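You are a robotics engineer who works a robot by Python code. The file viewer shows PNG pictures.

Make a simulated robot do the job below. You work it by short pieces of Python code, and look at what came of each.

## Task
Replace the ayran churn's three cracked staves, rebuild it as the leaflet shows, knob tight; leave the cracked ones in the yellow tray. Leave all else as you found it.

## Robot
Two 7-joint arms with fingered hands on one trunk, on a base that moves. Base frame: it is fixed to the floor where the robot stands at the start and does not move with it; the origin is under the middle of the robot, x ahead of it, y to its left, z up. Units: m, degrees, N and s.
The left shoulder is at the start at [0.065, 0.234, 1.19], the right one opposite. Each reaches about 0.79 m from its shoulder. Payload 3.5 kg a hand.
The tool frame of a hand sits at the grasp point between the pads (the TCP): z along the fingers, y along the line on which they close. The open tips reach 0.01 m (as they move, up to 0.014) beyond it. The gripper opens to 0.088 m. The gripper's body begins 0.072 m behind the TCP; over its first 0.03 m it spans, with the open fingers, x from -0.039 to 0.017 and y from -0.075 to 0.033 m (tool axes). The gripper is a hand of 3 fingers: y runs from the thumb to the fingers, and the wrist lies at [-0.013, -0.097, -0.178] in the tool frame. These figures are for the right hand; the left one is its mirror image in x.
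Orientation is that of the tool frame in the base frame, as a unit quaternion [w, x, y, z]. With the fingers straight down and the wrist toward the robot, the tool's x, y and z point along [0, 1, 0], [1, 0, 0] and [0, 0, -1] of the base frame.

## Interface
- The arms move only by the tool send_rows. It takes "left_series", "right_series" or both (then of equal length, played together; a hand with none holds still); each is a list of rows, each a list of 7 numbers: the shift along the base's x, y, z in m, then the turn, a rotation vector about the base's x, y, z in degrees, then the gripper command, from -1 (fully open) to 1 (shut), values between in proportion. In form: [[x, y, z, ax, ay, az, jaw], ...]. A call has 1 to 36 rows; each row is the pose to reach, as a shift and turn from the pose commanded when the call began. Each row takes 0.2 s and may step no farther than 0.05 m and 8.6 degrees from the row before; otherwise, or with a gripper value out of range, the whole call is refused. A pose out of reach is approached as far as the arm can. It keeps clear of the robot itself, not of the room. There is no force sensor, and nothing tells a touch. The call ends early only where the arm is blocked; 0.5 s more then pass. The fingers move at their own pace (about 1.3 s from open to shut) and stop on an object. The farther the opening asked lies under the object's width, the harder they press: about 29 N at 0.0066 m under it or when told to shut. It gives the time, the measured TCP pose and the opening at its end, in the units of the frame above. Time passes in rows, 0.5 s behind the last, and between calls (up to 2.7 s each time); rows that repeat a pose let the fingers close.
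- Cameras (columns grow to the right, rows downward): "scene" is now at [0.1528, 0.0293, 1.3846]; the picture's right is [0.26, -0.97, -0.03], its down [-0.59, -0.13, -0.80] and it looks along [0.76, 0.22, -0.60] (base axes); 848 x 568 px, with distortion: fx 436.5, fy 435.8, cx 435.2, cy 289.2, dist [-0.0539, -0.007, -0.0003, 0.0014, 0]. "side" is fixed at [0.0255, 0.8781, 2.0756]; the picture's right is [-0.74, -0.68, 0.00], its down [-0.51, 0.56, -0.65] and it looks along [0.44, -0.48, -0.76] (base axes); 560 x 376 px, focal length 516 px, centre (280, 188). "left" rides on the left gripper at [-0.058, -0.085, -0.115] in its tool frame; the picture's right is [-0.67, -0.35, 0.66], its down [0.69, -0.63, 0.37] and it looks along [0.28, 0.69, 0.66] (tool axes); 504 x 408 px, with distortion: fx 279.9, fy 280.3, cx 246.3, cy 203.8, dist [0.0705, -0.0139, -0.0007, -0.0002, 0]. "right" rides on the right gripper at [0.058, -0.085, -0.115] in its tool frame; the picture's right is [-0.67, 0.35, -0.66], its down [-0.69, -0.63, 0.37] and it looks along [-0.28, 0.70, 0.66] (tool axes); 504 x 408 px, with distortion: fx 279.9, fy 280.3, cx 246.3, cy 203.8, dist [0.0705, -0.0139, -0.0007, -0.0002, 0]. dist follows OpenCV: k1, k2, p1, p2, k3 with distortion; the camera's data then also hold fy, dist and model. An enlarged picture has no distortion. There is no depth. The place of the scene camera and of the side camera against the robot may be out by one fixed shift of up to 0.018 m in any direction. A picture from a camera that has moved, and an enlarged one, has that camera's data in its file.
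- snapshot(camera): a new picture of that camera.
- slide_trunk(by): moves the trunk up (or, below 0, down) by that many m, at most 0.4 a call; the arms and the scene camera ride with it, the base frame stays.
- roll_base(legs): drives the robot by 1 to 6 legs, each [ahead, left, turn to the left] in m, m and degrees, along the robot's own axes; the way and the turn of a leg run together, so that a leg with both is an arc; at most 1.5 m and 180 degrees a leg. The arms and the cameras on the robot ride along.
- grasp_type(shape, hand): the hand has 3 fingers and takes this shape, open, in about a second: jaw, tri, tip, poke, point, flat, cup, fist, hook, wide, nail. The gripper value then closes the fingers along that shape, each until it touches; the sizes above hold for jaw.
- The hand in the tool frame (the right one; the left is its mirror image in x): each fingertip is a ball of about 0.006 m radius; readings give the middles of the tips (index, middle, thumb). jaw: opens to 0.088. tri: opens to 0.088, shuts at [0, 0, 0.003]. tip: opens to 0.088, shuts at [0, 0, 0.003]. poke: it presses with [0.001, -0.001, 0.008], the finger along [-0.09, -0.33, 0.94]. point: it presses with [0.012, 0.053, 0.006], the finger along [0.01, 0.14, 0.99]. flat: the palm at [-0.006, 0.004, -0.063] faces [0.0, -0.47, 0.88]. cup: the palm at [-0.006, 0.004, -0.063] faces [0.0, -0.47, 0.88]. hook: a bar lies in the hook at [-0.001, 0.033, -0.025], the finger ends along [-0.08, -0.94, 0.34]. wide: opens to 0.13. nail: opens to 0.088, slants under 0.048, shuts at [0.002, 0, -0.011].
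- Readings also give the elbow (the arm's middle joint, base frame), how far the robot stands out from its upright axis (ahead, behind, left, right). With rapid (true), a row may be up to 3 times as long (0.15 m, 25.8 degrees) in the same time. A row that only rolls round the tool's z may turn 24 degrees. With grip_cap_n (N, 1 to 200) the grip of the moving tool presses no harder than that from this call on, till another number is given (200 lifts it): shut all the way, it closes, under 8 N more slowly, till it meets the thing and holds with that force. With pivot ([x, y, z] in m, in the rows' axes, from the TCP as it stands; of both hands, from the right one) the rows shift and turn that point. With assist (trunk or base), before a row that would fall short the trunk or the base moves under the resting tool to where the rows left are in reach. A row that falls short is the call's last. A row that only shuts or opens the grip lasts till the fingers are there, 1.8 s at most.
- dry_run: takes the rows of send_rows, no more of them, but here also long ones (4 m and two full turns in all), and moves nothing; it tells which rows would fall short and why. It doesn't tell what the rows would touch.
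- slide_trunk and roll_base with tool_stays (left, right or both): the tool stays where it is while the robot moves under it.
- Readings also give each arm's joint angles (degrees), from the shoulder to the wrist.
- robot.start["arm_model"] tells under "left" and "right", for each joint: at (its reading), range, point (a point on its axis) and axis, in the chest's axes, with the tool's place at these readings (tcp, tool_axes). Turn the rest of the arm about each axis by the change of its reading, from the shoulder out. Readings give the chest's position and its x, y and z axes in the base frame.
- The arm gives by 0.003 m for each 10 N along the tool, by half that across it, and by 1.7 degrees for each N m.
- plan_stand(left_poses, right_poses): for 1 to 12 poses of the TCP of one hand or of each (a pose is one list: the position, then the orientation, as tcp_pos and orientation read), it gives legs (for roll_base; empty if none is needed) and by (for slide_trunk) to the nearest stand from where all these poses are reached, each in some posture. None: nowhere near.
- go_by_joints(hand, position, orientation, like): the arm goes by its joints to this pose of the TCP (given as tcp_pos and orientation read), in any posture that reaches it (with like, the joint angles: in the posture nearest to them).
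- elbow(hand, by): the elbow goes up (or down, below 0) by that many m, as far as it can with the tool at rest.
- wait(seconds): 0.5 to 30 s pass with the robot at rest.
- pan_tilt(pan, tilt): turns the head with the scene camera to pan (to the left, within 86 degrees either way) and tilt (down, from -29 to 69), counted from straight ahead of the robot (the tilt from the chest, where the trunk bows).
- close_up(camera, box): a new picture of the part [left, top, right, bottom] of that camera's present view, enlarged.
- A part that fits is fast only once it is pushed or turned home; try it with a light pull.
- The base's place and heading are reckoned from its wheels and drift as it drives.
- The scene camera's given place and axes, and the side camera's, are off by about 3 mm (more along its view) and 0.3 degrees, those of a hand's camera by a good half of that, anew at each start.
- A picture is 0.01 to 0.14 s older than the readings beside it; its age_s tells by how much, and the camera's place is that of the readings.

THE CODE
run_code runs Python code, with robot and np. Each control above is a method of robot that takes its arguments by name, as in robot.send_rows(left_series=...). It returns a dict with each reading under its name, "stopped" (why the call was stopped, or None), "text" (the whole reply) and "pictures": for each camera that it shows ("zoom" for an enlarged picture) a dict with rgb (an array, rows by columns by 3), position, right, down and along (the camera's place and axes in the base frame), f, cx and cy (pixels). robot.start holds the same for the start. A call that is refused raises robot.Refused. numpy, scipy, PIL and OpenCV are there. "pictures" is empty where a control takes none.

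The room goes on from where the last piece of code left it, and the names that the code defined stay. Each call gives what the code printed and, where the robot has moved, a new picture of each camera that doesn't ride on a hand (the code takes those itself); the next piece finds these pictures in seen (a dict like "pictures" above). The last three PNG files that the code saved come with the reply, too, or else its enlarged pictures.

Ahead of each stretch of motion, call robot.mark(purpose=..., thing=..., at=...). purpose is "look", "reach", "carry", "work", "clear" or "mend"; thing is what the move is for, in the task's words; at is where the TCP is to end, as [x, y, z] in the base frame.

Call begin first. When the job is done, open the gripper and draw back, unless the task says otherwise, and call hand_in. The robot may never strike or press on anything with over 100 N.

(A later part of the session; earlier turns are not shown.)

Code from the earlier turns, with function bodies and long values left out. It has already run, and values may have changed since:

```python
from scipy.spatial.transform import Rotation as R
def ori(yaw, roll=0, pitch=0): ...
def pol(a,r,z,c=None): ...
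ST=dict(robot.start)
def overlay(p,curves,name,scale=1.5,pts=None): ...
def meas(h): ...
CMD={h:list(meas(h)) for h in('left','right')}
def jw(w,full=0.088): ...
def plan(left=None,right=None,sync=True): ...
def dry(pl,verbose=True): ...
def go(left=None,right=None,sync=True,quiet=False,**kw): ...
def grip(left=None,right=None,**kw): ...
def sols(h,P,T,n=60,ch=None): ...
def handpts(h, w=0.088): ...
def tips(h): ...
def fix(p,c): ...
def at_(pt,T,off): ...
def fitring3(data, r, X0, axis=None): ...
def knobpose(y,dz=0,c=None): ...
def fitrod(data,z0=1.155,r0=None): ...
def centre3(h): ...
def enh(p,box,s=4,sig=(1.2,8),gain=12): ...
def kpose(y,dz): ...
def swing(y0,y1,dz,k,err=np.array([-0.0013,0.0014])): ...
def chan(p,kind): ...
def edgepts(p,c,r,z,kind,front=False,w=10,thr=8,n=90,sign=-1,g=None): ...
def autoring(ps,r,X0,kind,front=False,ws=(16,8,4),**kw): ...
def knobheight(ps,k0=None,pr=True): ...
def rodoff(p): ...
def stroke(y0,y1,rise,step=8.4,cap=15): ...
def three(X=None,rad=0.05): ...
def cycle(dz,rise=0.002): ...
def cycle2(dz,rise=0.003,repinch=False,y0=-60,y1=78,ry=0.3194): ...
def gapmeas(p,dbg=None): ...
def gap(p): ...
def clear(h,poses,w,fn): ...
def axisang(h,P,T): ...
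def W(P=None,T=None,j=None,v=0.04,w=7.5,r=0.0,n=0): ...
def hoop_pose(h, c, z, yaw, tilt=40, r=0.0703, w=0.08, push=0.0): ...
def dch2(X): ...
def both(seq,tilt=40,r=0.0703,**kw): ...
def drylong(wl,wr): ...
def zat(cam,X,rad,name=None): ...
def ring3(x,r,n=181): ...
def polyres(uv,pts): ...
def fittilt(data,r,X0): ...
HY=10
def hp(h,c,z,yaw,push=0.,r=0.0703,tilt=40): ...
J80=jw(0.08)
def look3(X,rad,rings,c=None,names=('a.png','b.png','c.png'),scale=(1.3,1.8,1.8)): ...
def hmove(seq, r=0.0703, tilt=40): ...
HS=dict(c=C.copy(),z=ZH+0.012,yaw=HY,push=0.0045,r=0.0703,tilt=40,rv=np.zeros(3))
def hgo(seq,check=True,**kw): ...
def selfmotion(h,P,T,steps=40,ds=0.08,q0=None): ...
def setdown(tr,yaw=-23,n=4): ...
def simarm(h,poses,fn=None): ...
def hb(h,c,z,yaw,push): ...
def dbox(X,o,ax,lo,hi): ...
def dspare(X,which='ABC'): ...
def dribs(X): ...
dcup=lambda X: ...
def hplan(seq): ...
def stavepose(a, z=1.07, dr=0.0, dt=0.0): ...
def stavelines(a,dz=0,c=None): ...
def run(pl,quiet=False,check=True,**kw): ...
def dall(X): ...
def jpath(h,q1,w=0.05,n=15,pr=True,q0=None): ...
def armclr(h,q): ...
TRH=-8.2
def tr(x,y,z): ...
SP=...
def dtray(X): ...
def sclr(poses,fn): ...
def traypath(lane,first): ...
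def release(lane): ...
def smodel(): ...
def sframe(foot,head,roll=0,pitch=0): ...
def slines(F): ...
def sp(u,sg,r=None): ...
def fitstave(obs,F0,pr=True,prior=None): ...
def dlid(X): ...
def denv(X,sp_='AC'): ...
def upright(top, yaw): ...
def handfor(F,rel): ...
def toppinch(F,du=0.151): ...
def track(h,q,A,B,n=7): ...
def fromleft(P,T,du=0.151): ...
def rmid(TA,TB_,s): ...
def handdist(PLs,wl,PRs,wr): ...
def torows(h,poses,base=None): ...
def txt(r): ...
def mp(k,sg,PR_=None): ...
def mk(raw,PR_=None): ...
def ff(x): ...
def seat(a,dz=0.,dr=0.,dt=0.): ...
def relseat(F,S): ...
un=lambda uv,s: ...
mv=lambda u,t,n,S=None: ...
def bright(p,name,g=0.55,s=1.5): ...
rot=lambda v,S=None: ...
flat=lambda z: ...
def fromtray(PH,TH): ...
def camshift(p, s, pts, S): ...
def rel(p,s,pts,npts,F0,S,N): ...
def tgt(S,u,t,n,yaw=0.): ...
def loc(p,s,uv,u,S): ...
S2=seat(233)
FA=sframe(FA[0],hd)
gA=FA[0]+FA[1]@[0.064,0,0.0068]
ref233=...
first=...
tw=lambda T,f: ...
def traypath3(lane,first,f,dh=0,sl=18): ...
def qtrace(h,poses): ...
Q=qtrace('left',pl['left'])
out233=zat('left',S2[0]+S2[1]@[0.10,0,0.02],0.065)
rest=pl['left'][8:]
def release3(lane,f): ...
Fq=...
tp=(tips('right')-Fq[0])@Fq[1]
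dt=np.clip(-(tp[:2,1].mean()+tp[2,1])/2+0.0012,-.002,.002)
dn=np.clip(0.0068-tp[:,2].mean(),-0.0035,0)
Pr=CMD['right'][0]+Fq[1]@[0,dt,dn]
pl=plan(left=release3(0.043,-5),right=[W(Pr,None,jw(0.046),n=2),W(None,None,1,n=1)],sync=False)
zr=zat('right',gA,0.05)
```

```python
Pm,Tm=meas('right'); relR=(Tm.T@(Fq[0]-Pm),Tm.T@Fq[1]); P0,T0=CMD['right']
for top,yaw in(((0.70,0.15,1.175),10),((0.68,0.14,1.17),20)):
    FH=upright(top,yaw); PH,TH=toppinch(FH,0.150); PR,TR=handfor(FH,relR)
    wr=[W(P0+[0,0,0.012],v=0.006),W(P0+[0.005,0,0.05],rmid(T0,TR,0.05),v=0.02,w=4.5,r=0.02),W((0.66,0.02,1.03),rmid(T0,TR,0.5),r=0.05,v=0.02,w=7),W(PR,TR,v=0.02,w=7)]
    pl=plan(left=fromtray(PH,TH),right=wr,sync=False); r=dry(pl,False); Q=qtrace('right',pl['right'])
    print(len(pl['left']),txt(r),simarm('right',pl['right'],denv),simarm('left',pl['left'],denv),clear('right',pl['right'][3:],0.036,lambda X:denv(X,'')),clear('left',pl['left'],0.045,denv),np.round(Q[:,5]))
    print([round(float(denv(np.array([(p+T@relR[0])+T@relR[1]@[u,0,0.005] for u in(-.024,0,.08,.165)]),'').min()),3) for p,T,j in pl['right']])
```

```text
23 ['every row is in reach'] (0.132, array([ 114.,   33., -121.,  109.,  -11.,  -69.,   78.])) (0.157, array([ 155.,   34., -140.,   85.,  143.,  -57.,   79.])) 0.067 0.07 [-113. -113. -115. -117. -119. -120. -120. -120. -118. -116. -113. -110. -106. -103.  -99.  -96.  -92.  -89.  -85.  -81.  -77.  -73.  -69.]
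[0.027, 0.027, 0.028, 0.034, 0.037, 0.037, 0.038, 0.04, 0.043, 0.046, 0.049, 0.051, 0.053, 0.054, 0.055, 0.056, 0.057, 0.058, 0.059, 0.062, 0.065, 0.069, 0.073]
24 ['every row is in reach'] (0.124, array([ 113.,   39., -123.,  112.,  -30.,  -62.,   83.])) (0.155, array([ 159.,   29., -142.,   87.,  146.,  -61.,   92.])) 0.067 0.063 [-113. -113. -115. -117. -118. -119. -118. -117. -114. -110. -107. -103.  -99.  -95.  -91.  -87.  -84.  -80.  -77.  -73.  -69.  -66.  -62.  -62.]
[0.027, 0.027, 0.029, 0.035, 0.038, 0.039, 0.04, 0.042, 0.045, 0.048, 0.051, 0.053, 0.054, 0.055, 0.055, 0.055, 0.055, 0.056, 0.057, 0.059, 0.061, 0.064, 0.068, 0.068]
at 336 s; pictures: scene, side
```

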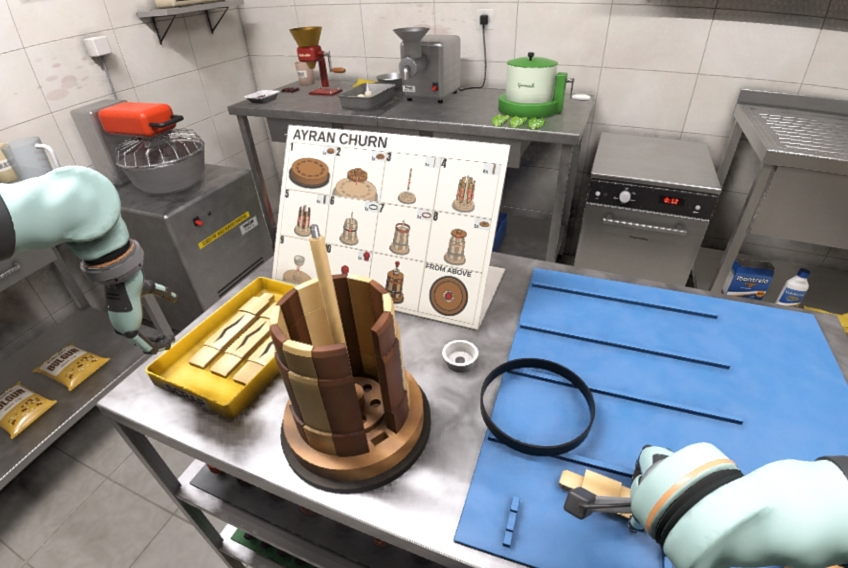

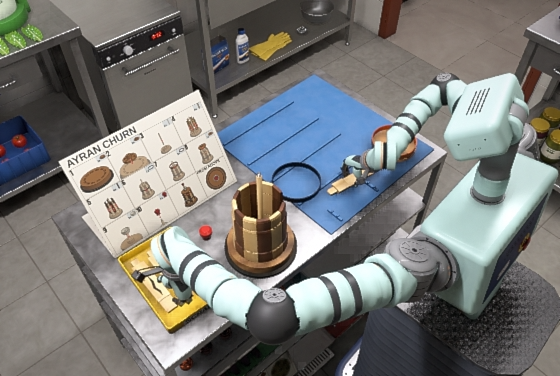

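```python
robot.mark(purpose='carry',thing='spare stave, to the other hand',at=[float(v) for v in PR])
run(pl); print(ST['right_fingertips'])
Pm,Tm=meas('right'); F=(Pm+Tm@relR[0],Tm@relR[1]); X=F[0]+F[1]@[0.1,0,0.008]
zs=zat('scene',X,0.09); overlay(zs,slines(F),'b.png',1.5,tips('left')); zl=zat('left',F[0]+F[1]@[0.13,0,0.008],0.06); overlay(zl,slines(F),'c.png',2,tips('left'))
```

```text
left P [0.6761 0.1387 1.2049] err mm [-0.8  0.9 -1.1] deg [ 0.3 -0.   0.2] w 0.0366 q [148.4, 39.6, -120.9, 87.9, 131.4, -79.3, 107.4] elb [0.3875, 0.3282, 1.4363]
right P [0.6695 0.1372 1.0684] err mm [-0.   0.  -0.2] deg [ 0.2 -0.1 -0.1] w 0.0281 q [113.2, 39.9, -122.2, 113.3, -29.1, -62.3, 82.1] elb [0.4858, -0.2124, 1.288]
[[0.004, 0.0187, 0.0032], [-0.0085, 0.0206, 0.0028], [-0.0005, -0.0216, 0.0039]]
at 342 s; pictures: scene, side, b.png, c.png
```

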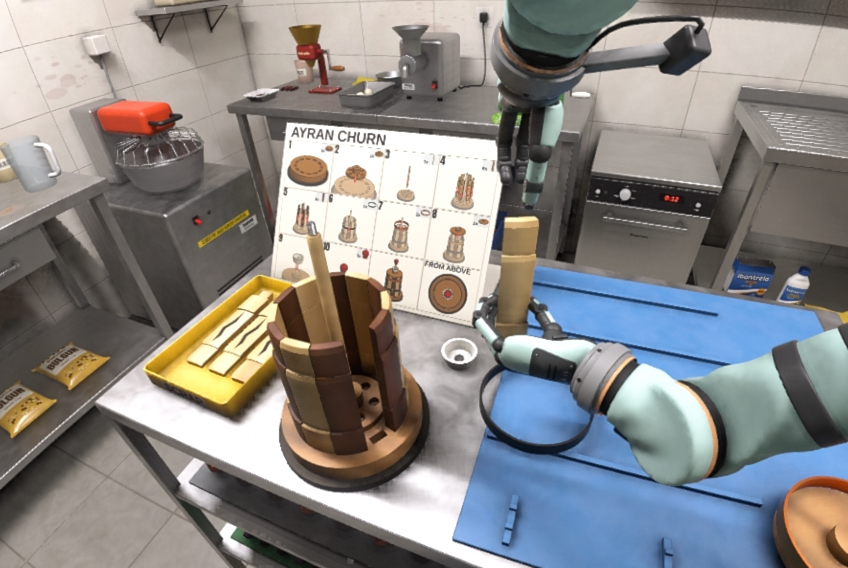

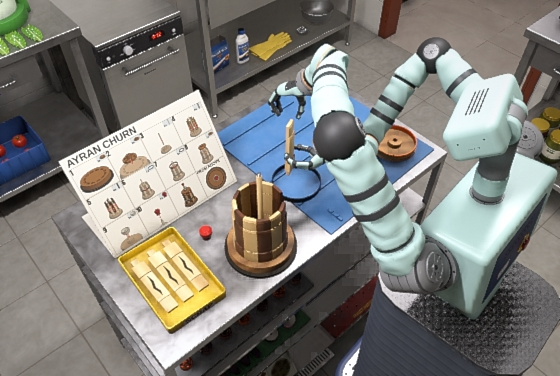

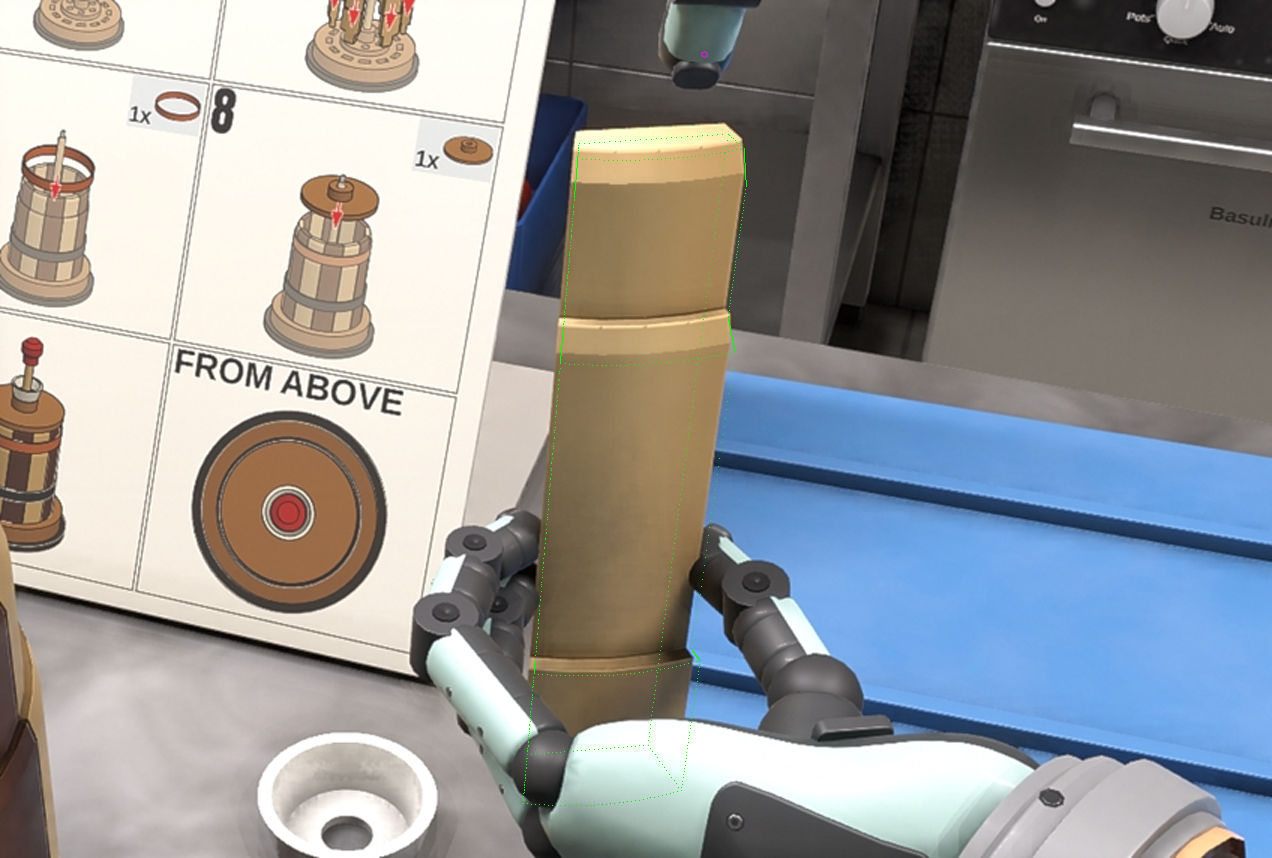

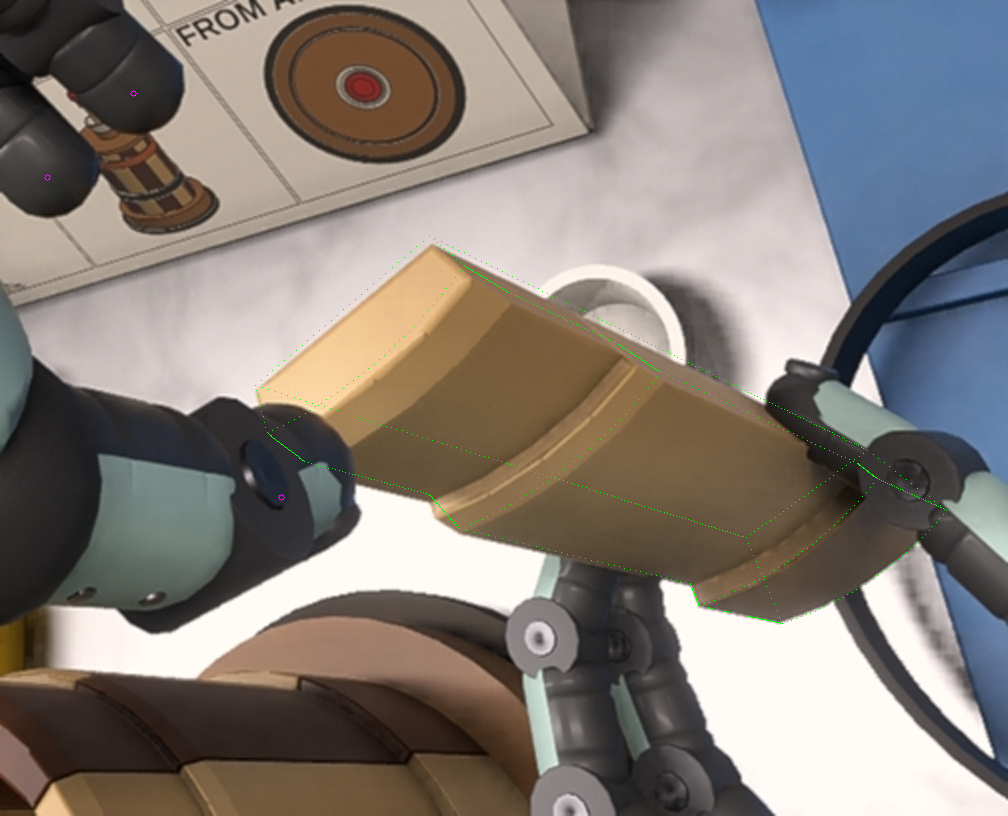

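```python
raw=[(zl,2,[('in',-1,432,244),('in',1,257,391),('top',-1,470,279),('ch',-1,511,306),('st',-1,622,357),('st',1,431,497),('ce',1,464,532),('ce',-1,664,387),('lo',1,700,605),('ft',1,780,623)])]
Fl=fitstave(mk(raw),F); print(relseat(Fl,F))
Fl=(Fl[0],rmid(Fl[1],F[1],0.3))
PG,TG=toppinch(Fl,0.149); e=meas('left')[0]-CMD['left'][0]
print(PG,np.degrees(R.from_matrix(TG@TH.T).as_rotvec()),TG.T@(meas('left')[0]-PG))
robot.mark(purpose='reach',thing='spare stave, from the other hand',at=[float(v) for v in PG])
go(left=[W(PG-e-TG[:,2]*0.026,TG,v=0.015,w=5,r=0.006),W(PG-e,TG,jw(0.028),v=0.013)])
tp=(tips('left')-Fl[0])@Fl[1]; print(tp)
if abs(tp[:,1].mean())<0.003 and abs(tp[:,0].mean()-0.149)<0.004:
    grip(left=1,grip_cap_n=16); print(ST['left_fingertips'],ST['right_fingertips'])
zl=zat('left',Fl[0]+Fl[1]@[0.13,0,0.008],0.06); overlay(zl,slines(Fl),'c.png',2,tips('left'))
print(HS,HY); print(J80)
```

```text
foot [0.6765 0.1388 1.0065] yaw,pitch,roll [-38.5 -89.5  56.3] res [ 1.   0.6  0.2  0.3  0.1 -0.2  0.2 -0.2 -0.  -0.1 -0.6  0.2 -1.1 -0.1 -0.1 -0.4 -0.1 -0.2  0.4  0.1]
(array([ 1.7, -0.1,  3.8]), array([-2.1,  0.4, -0.2]))
[0.6739 0.136  1.1585] [ 0.2623  0.235  -1.532 ] [ 0.0021  0.0028 -0.0464]
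left P [0.6747 0.1355 1.1587] err mm [ 0.   0.4 -0.9] deg [0.  0.1 0.1] w 0.0303 q [145.4, 39.1, -121.7, 93.4, 124.6, -73.3, 110.8] elb [0.4008, 0.331, 1.4248]
right P [0.6695 0.1372 1.0685] err mm [-0.   0.  -0.1] deg [ 0.1 -0.1  0. ] w 0.0281 q [113.2, 39.9, -122.2, 113.3, -29.1, -62.3, 82.0] elb [0.4858, -0.2124, 1.288]
[[ 0.1487 -0.0065 -0.0178]
 [ 0.1498  0.0083 -0.0187]
 [ 0.1509 -0.0021  0.0223]]
left P [0.6752 0.1351 1.1589] err mm [ 0.5 -0.  -0.7] deg [0.  0.1 0.1] w 0.0061 q [145.3, 39.0, -121.7, 93.2, 124.6, -73.3, 110.7] elb [0.4027, 0.3283, 1.4251]
right P [0.6694 0.1372 1.0685] err mm [-0.1  0.  -0.1] deg [ 0.2 -0.1 -0.1] w 0.0281 q [113.2, 39.9, -122.2, 113.3, -29.1, -62.3, 82.0] elb [0.4858, -0.2124, 1.288]
[[-0.0067, 0.0067, 0.0042], [0.0093, 0.0078, 0.0034], [0.0002, -0.0096, 0.002]] [[0.004, 0.0187, 0.0032], [-0.0085, 0.0206, 0.0028], [-0.0005, -0.0216, 0.0039]]
{'c': array([0.68 , 0.094]), 'z': 0.9089, 'yaw': 38, 'push': -0.006, 'r': 0.074, 'tilt': 24, 'rv': array([0., 0., 0.])} 10
-0.8181818181818183
at 345 s; pictures: scene, side, c.png
```

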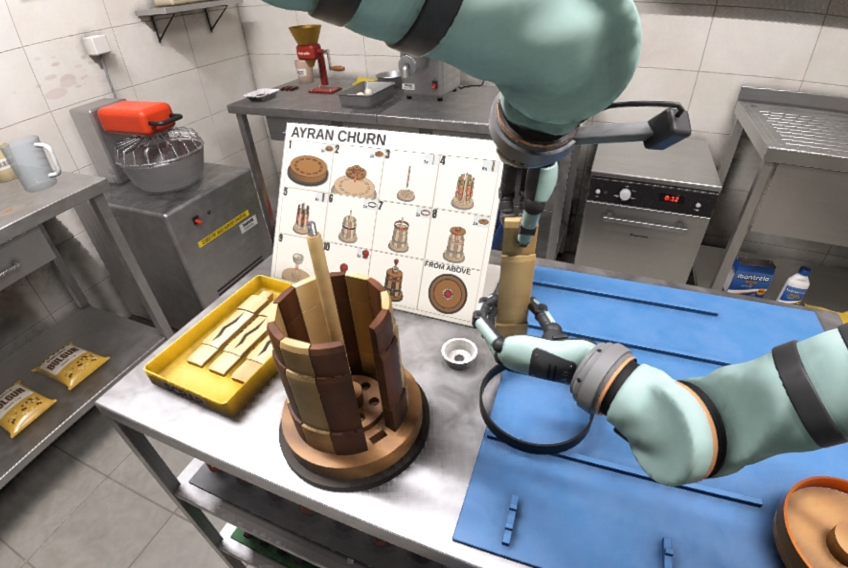

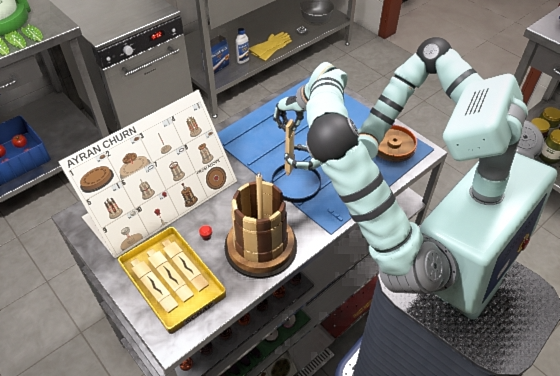

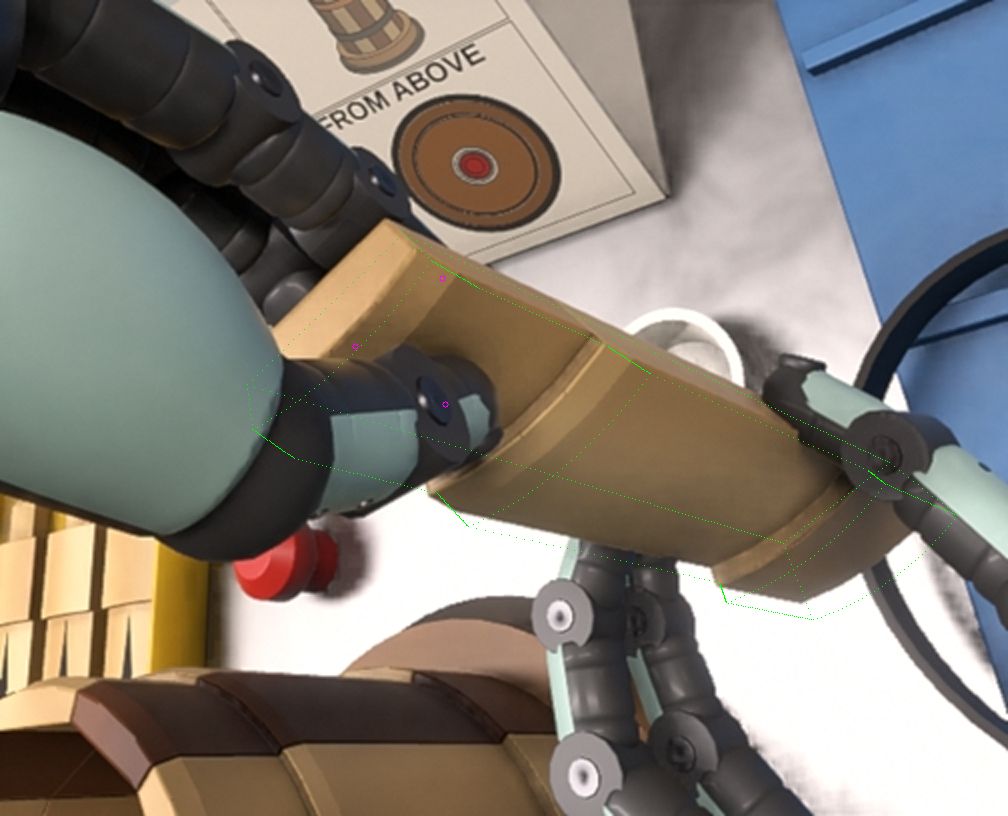

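```python
CB=np.array([0.681,0.095]); dnh=lambda X:np.minimum.reduce([dch2(X),dcup(X),dlid(X)])
for yaw,tilt in((38,30),(28,30),(20,24),(10,20),(50,30)):
    print('== yaw',yaw,'tilt',tilt)
    for h in('left','right'):
        P_,T_=hp(h,CB,0.905,yaw,0,0.074,tilt); s=[x for x in sols(h,P_,T_,50) if x[0][5]<0 and x[0][0]>0 and (x[2][1]-0.083)*(1 if h=='left' else -1)>0.12]
        s.sort(key=lambda x:x[2][2]); print(h,np.round(P_,3),'hand clr',clear(h,[(P_,T_,0)],0.08,dnh))
        for x in s[::max(1,len(s)//3)]+s[-1:]: print('     ',np.round(x[0]).astype(int),np.round(x[2],2),armclr(h,x[0]))
```

```text
== yaw 38 tilt 30
left [0.639 0.149 0.906] hand clr 0.031
      [  23   -7  -19  115   12 -110  104] [0.29 0.27 0.89] 0.077
      [  19  -20  -11  114    0 -101   88] [0.26 0.21 0.9 ] 0.077
      [  57   38  -62  116   55 -116  167] [0.44 0.44 1.03] 0.023
      [ 128   19 -143  115   56  -57 -142] [0.47 0.25 1.33] 0.072
      [ 128   19 -143  115   56  -57 -142] [0.47 0.25 1.33] 0.072
right [0.724 0.041 0.906] hand clr 0.109
      [  53    1    9   67   72 -105   22] [ 0.43 -0.13  0.98] 0.047
      [ 59  29 -36  68  99 -73  25] [ 0.46 -0.24  1.03] 0.088
      [ 82  42 -86  69 135 -39   7] [ 0.49 -0.26  1.15] 0.09
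      [ 107   32 -137   68 -137  -33  -51] [ 0.5  -0.19  1.24] 0.09
== yaw 28 tilt 30
left [0.649 0.156 0.906] hand clr 0.022
      [  23   -8  -12  114   18 -104   88] [0.29 0.26 0.89] 0.044
      [ 21 -20  -4 114   9 -99  74] [0.27 0.21 0.9 ] 0.044
      [ 82  50 -91 117  53 -85 169] [0.47 0.46 1.16] 0.001
      [ 111   40 -125  116   49  -66 -169] [0.49 0.38 1.27] 0.022
      [ 111   40 -125  116   49  -66 -169] [0.49 0.38 1.27] 0.022
right [0.713 0.034 0.906] hand clr 0.118
      [ 47  12  -9  79  75 -92  37] [ 0.41 -0.18  0.96] 0.045
      [ 65  42 -59  80  96 -51  41] [ 0.46 -0.29  1.08] 0.091
      [ 105   40 -127   80 -158  -13  -42] [ 0.49 -0.23  1.24] 0.091
      [ 113   32 -144   80 -109  -23  -73] [ 0.5  -0.18  1.27] 0.091
      [ 113   32 -144   80 -109  -23  -73] [ 0.5  -0.18  1.27] 0.091
== yaw 20 tilt 24
left [0.658 0.16  0.906] hand clr 0.02
      [  28    0  -13  111   30 -110   88] [0.33 0.3  0.9 ] 0.029
      [  32   11  -21  112   38 -111  100] [0.35 0.35 0.91] 0.025
      [  91   50 -100  113   55  -73  158] [0.48 0.45 1.2 ] -0.005
      [ 124   30 -142  112   43  -47 -168] [0.48 0.32 1.32] 0.024
      [ 124   30 -142  112   43  -47 -168] [0.48 0.32 1.32] 0.024
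right [0.705 0.03  0.906] hand clr 0.124
      [  42   -3    4   89   55 -104   39] [ 0.38 -0.12  0.94] 0.042
      [  44  -13   16   89   46 -109   31] [ 0.38 -0.07  0.95] 0.052
      [ 56  38 -45  90  75 -66  61] [ 0.44 -0.28  1.03] 0.103
      [ 112   38 -133   90   -5   -4  169] [ 0.49 -0.21  1.27] 0.107
      [ 112   38 -133   90   -5   -4  169] [ 0.49 -0.21  1.27] 0.108
== yaw 10 tilt 20
left [0.669 0.163 0.906] hand clr 0.005
      [  31   -7   -4  108   30 -109   68] [0.33 0.27 0.91] 0.01
      [ 48  36 -42 109  55 -96 110] [0.41 0.45 1.  ] -0.016
      [ 58  45 -56 109  57 -88 119] [0.43 0.47 1.05] -0.02
      [ 119   38 -136  109   43  -42  169] [0.48 0.36 1.31] 0.002
right [0.693 0.027 0.906] hand clr 0.133
      [  38   -5    0   96   43 -105   49] [ 0.36 -0.11  0.92] 0.052
      [ 44  22 -26  97  58 -92  70] [ 0.4  -0.23  0.96] 0.064
      [ 64  44 -60  98  65 -67  88] [ 0.45 -0.3   1.08] 0.119
      [  99   47 -109   98   57  -35  113] [ 0.48 -0.27  1.23] 0.121
== yaw 50 tilt 30
left [0.628 0.139 0.906] hand clr 0.035
      [  24   -8  -25  112    6 -120  123] [0.29 0.25 0.89] 0.107
      [  25   -6  -27  112   10 -123  127] [0.3  0.27 0.89] 0.107
      [  42   18  -45  113   48 -140  169] [0.39 0.37 0.94] 0.068
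      [ 120   24 -129  114   76  -77 -145] [0.49 0.28 1.29] 0.086
      [ 132   11 -142  113   74  -58 -139] [0.46 0.21 1.33] 0.111
right [0.734 0.051 0.906] hand clr 0.093
      [  62    4    8   49   79 -105    9] [ 0.46 -0.13  1.02] 0.074
      [ 63  16 -20  49  99 -90   9] [ 0.47 -0.18  1.04] 0.086
      [  98   29 -122   50 -161  -51  -34] [ 0.51 -0.18  1.19] 0.092
      [ 104   23 -144   50 -130  -55  -45] [ 0.51 -0.15  1.21] 0.092
at 345 s; pictures: none, as the robot has not moved
```

```python
Pm,Tm=meas('left'); Fl2=(Fl[0]+Fl[1]@[0.002,0,-0.002],Fl[1]); relL=(Tm.T@(Fl2[0]-Pm),Tm.T@Fl2[1])
PI,TI=handfor(seat(233,0.036,0.026),relL); print(PI)
PRc,TRc=CMD['right']
wr=[W(None,None,jw(0.058),n=2),W(PRc-TRc[:,2]*0.045+[0,-0.003,0],v=0.02,r=0.015),W((0.655,0.02,1.04),ori(78,-55),v=0.03,w=8.4)]
wl=[W(None,None,n=6),W((0.60,0.19,1.135),ori(35),v=0.025,w=5,r=0.04),W(PI-TI[:,1]*0.018+[0,0,0.004],TI,v=0.025,w=5,r=0.01),W(PI-[0,0.001,-0.001],TI,v=0.012)]
pl=plan(left=wl,right=wr,sync=False); r=dry(pl,False); b=handpts('right',0.058)
print(len(pl['left']),txt(r),simarm('right',pl['right'],denv),simarm('left',pl['left'],denv),clear('right',pl['right'],0.058,lambda X:denv(X,'')),clear('left',pl['left'],0.01,denv))
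print(sclr(pl['left'],denv)); dd=[round(float((np.linalg.norm((SP@l[1].T+l[0])[:,None]-(b[:,:3]@r_[1].T+r_[0])[None],axis=2)-b[None,:,3]).min()),3) for l,r_ in zip(pl['left'],pl['right'])]; print(dd)
if 'every row' in r['text'] and min(dd[4:])>0.012:
    robot.mark(purpose='carry',thing='new stave to its place in the churn',at=[float(v) for v in PI])
    run(pl); print(ST['left_fingertips'])
    Pm,Tm=meas('left'); F=(Pm+Tm@relL[0],Tm@relL[1]); X=F[0]+F[1]@[0.07,0,0.008]
    zs=zat('scene',X,0.085); overlay(zs,slines(F),'b.png',1.5); zl=zat('left',F[0]+F[1]@[0.105,0,-0.003],0.062); overlay(zl,slines(F),'c.png',2); bright(ref233['foot'],'a.png',0.7,2)
```

```text
[0.5561 0.2534 1.1054]
15 ['every row is in reach'] (0.127, array([ 127.,   50., -127.,  126.,   22.,  -52.,   76.])) (0.157, array([ 161.,   44., -140.,  124.,  129.,  -74.,  150.])) 0.083 0.016
[0.071, 0.071, 0.071, 0.071, 0.071, 0.071, 0.064, 0.058, 0.055, 0.048, 0.037, 0.03, 0.023, 0.016, 0.01]
[0.011, 0.011, 0.011, 0.026, 0.028, 0.028, 0.016, 0.04, 0.068, 0.096, 0.112, 0.129, 0.147, 0.159, 0.165]
left P [0.5563 0.2524 1.1045] err mm [ 0.2 -0.  -1.9] deg [ 0.2 -0.   0.2] w 0.0052 q [153.0, 50.8, -130.2, 124.3, 128.3, -87.1, 158.4] elb [0.3617, 0.3837, 1.4465]
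right P [0.6553 0.0192 1.0402] err mm [ 0.3 -0.8  0.2] deg [ 0.2 -0.1  0.1] w 0.0592 q [127.6, 50.1, -126.9, 127.0, 21.2, -52.7, 76.7] elb [0.4416, -0.2433, 1.3562]
[[-0.0067, 0.0067, 0.0042], [0.0093, 0.0078, 0.0034], [-0.0024, -0.0096, 0.0019]]
at 350 s; pictures: scene, side, b.png, c.png, a.png
```

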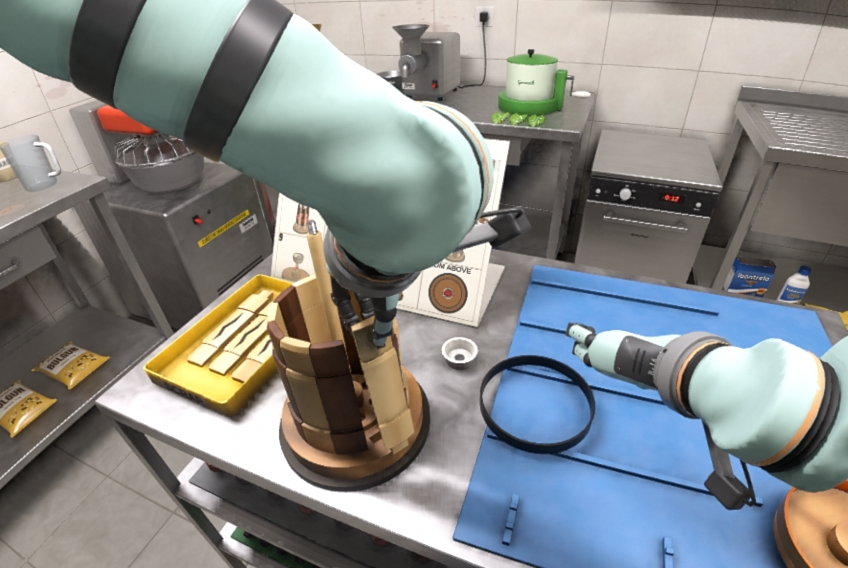

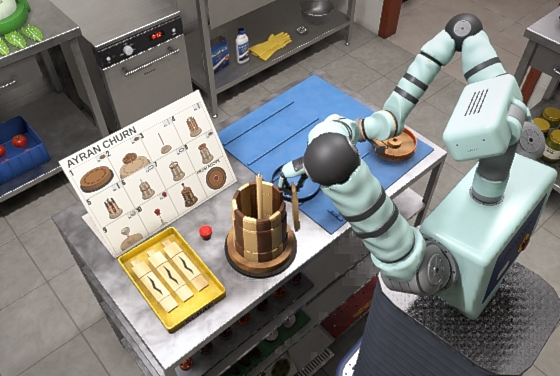

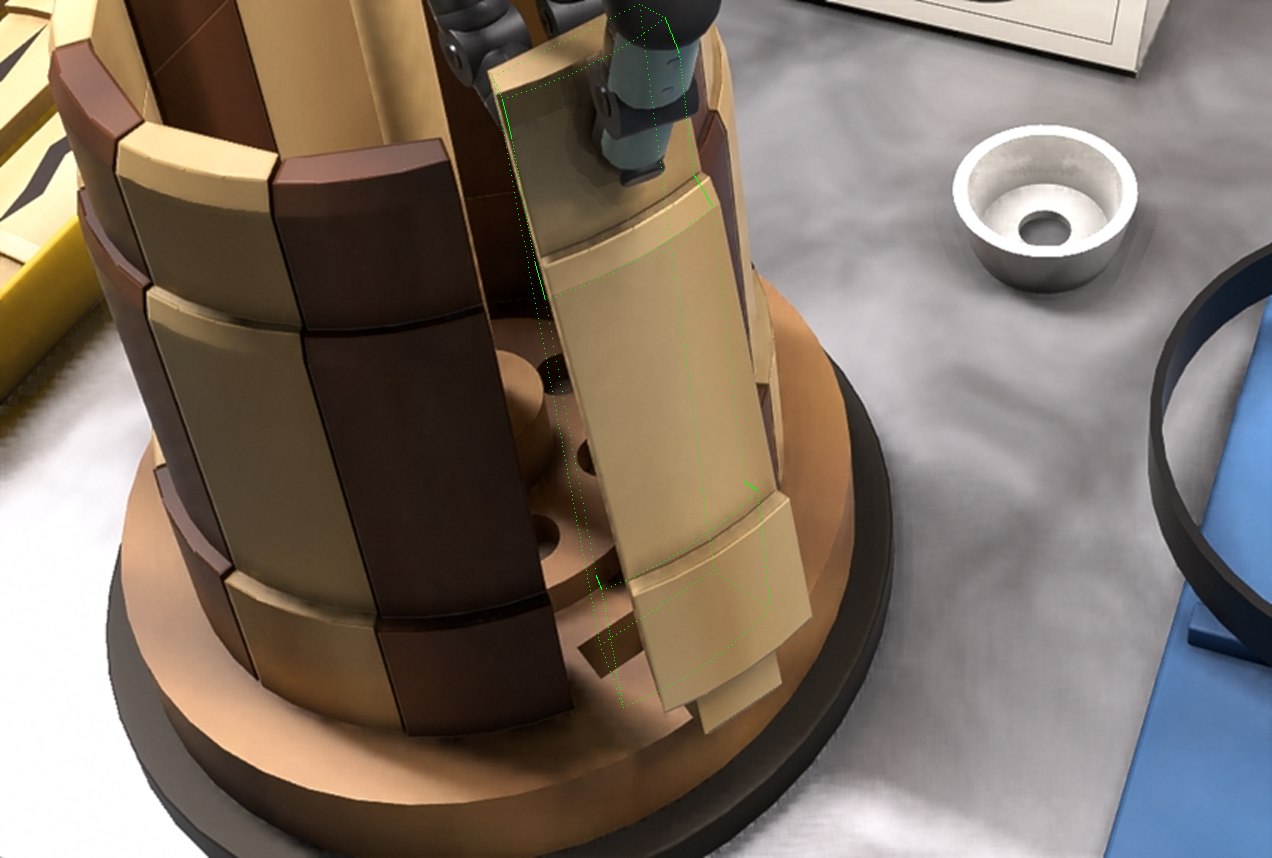

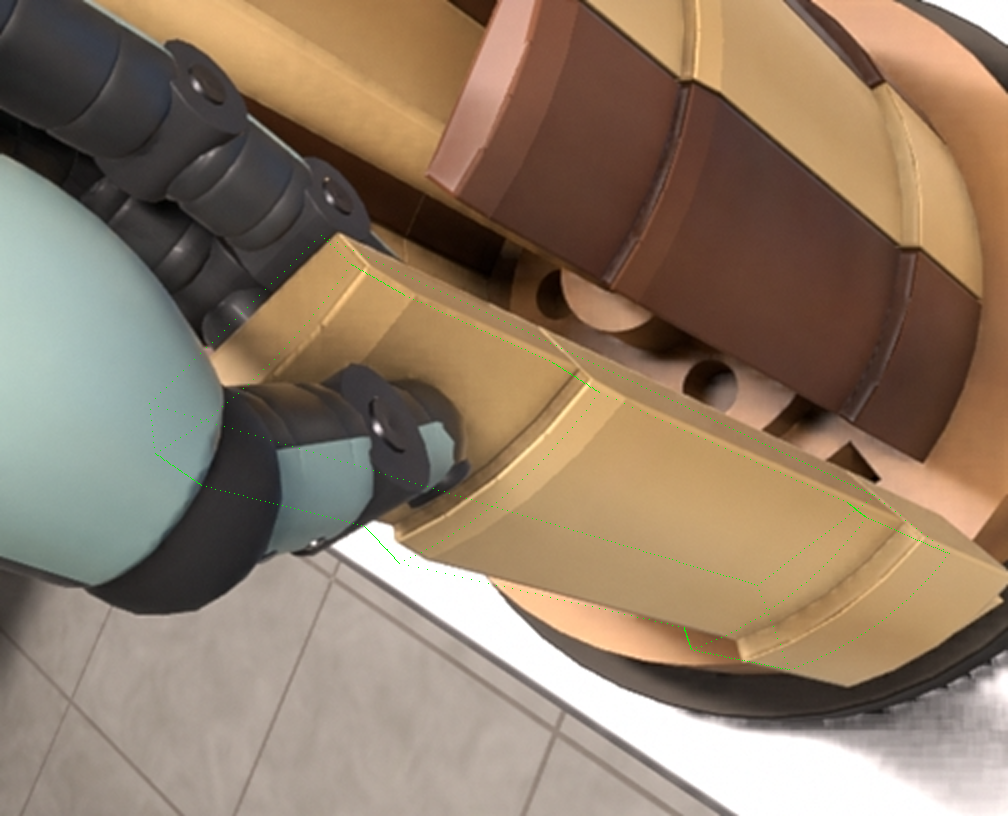

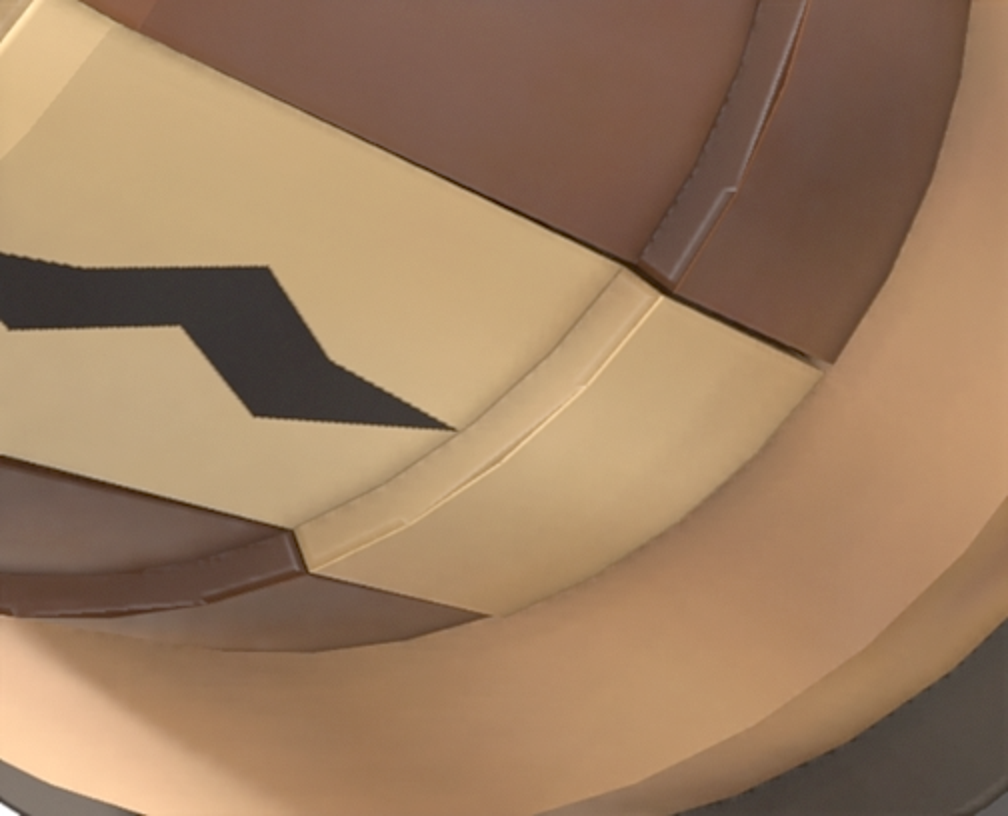

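```python
N263=seat(263,0,0.0015)
cur=[('in',-1,337,233),('top',-1,370,268),('ch',-1,416,296),('st',-1,580,367),('ce',-1,625,398),('ce',1,433,560),('lo',-1,922,538),('lo',1,745,660),('ft',1,850,686)]
Fc=rel(zl,2,cur,[('in',1,426,175),('top',1,454,194),('st',1,606,277),('lo',1,852,421),('ft',1,924,462),('st',-1,683,80),('lo',-1,921,252),('ft',-1,981,298)],F,S2,N263)
sc=[('in',1,490,73),('top',1,501,93),('st',1,543,255),('st',-1,703,172),('ce',1,552,296),('ce',-1,719,208),('lo',1,633,597),('lo',-1,789,497),('ft',1,666,712),('ft',-1,812,618)]
Fb=fitstave(mk([(zl,2,cur),(zs,1.5,sc)]),F); print(relseat(Fb,S2),np.round(S2[1].T@(Fb[0]+Fb[1]@[.165,0,0]-S2[0])*1000,1))
print('mortise',loc(zs,1.5,(579,648),0,S2),loc(zs,1.5,(603,678),0,S2),loc(zl,2,(850,441),0,S2),loc(zl,2,(881,479),0,S2),'nb',loc(zs,1.5,(573,708),0,S2),loc(zl,2,(924,462),0,S2))
Fa=((Fc[0]+Fb[0])/2,rmid(Fc[1],Fb[1],.5))
relC=(CMD['left'][1].T@(Fa[0]-CMD['left'][0]),CMD['left'][1].T@Fa[1])
P1,T1=handfor(tgt(S2,32,-0.3,18,0.3),relC); P2,T2=handfor(tgt(S2,30,-0.3,7,0.3),relC)
pl=plan(left=[W(P1,T1,v=0.007,w=2,r=0.004),W(P2,T2,v=0.006)]); print(len(pl['left']),np.round(qtrace('left',pl['left'])[-1]),txt(dry(pl,False)))
```

```text
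foot [0.5566 0.2442 0.953 ] yaw,pitch,roll [ 82.6 -86.1 -31.8] res [ 0.8  0.5 -0.3 -0.4  0.4 -0.1 -0.2  0.1  0.1  0.1 -1.1  0.2  0.  -0.2 -0.1 -0.1  0.2  0.1]
  shift [ 0.1 -2.3  0.4] [ 0.8 -0.1  0.1 -0.3 -0.9 -0.1  0.1  0.2 -0.2 -0.2 -0.  -0.  -0.3 -0.2  0.5  1.9]
  foot u,t,n [33.9 -6.  37.4] [-2.2  3.4  2. ] top [198.6  -0.4  27.6] tip [10.  -6.8 38.8]
foot [0.5565 0.2453 0.9527] yaw,pitch,roll [ 80.4 -85.8 -30.6] res [-0.1  0.2 -1.2 -0.7 -0.6 -0.4 -1.4 -0.2 -1.2 -0.1 -2.4 -0.8 -1.4 -0.1 -1.7 -0.8 -1.4 -0.4  1.1  1.2  0.3  1.   0.6  0.8  0.7  0.6  0.9  0.2  1.2 -0.1  0.9 -0.2  0.5  1.2  0.8  0.7  0.6  1.1]
(array([33.7, -7.4, 37. ]), array([-3.2,  3.7,  2. ])) [198.2  -1.9  26.3]
mortise [0.  9.3 1.4] [ 0.   9.1 11.7] [  0.  -12.    1.8] [  0.  -12.2  12.3] nb [ 0.  18.4 13.9] [  0.  -21.7  14.8]
5 [ 152.   49. -133.  122.  128.  -89.  160.] ['every row is in reach']
at 350 s; pictures: scene, side
```

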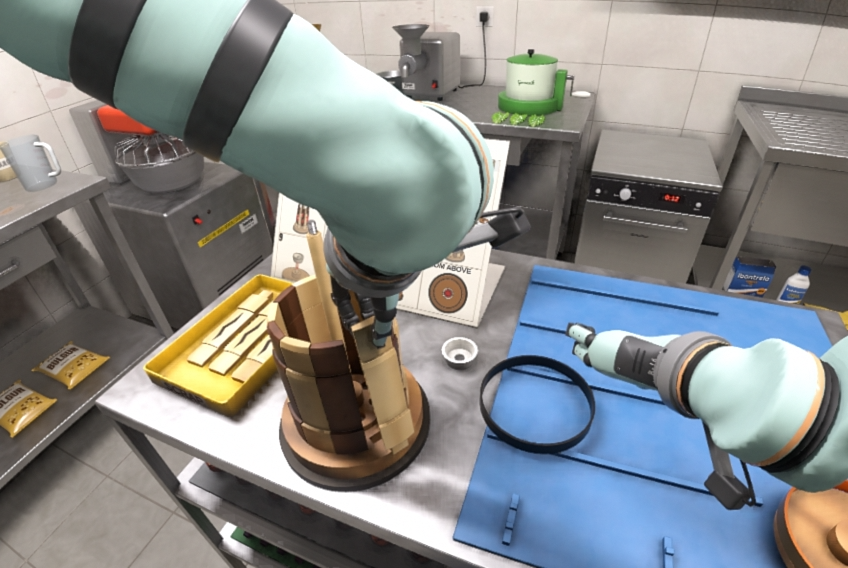

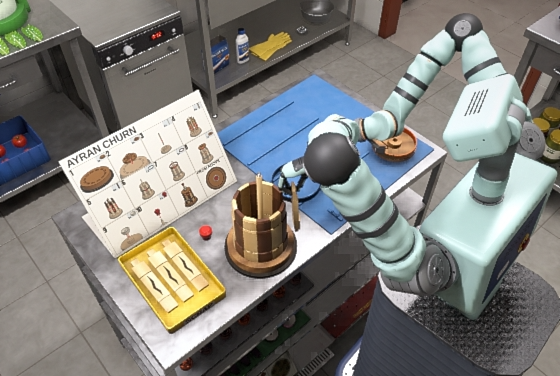

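```python
P1,T1=handfor(tgt(S2,32,-0.9,18,0.3),relC); P2,T2=handfor(tgt(S2,30,-0.9,7,0.3),relC)
robot.mark(purpose='carry',thing='new stave into the gap',at=[float(v) for v in P2])
go(left=[W(P1,T1,v=0.007,w=2,r=0.004),W(P2,T2,v=0.006)]); print(ST['left_fingertips'])
F=tgt(S2,30,-0.9,7,0.3); zl=zat('left',F[0]+F[1]@[0.105,0,0.004],0.062); bright(zl,'c.png',0.7,2)
zf=zat('left',S2[0]+mv(25,0,10,S2),0.04); bright(zf,'a.png',0.7,2); z2=zat('scene',S2[0]+mv(10,0,7,S2),0.028); bright(z2,'b.png',0.7)
```

```text
left P [0.5674 0.2704 1.1014] err mm [-0.9  1.1 -1.3] deg [ 0.   0.4 -0. ] w 0.0052 q [152.4, 48.6, -133.0, 122.0, 128.5, -89.2, 159.1] elb [0.3657, 0.3762, 1.4442]
right P [0.6551 0.0193 1.0404] err mm [ 0.1 -0.7  0.4] deg [ 0.2 -0.1  0.1] w 0.0592 q [127.7, 50.1, -126.9, 127.0, 21.2, -52.7, 76.7] elb [0.4407, -0.2419, 1.356]
[[-0.0067, 0.0067, 0.0042], [0.0093, 0.0078, 0.0034], [-0.0024, -0.0096, 0.0019]]
at 351 s; pictures: scene, side, c.png, a.png, b.png
```

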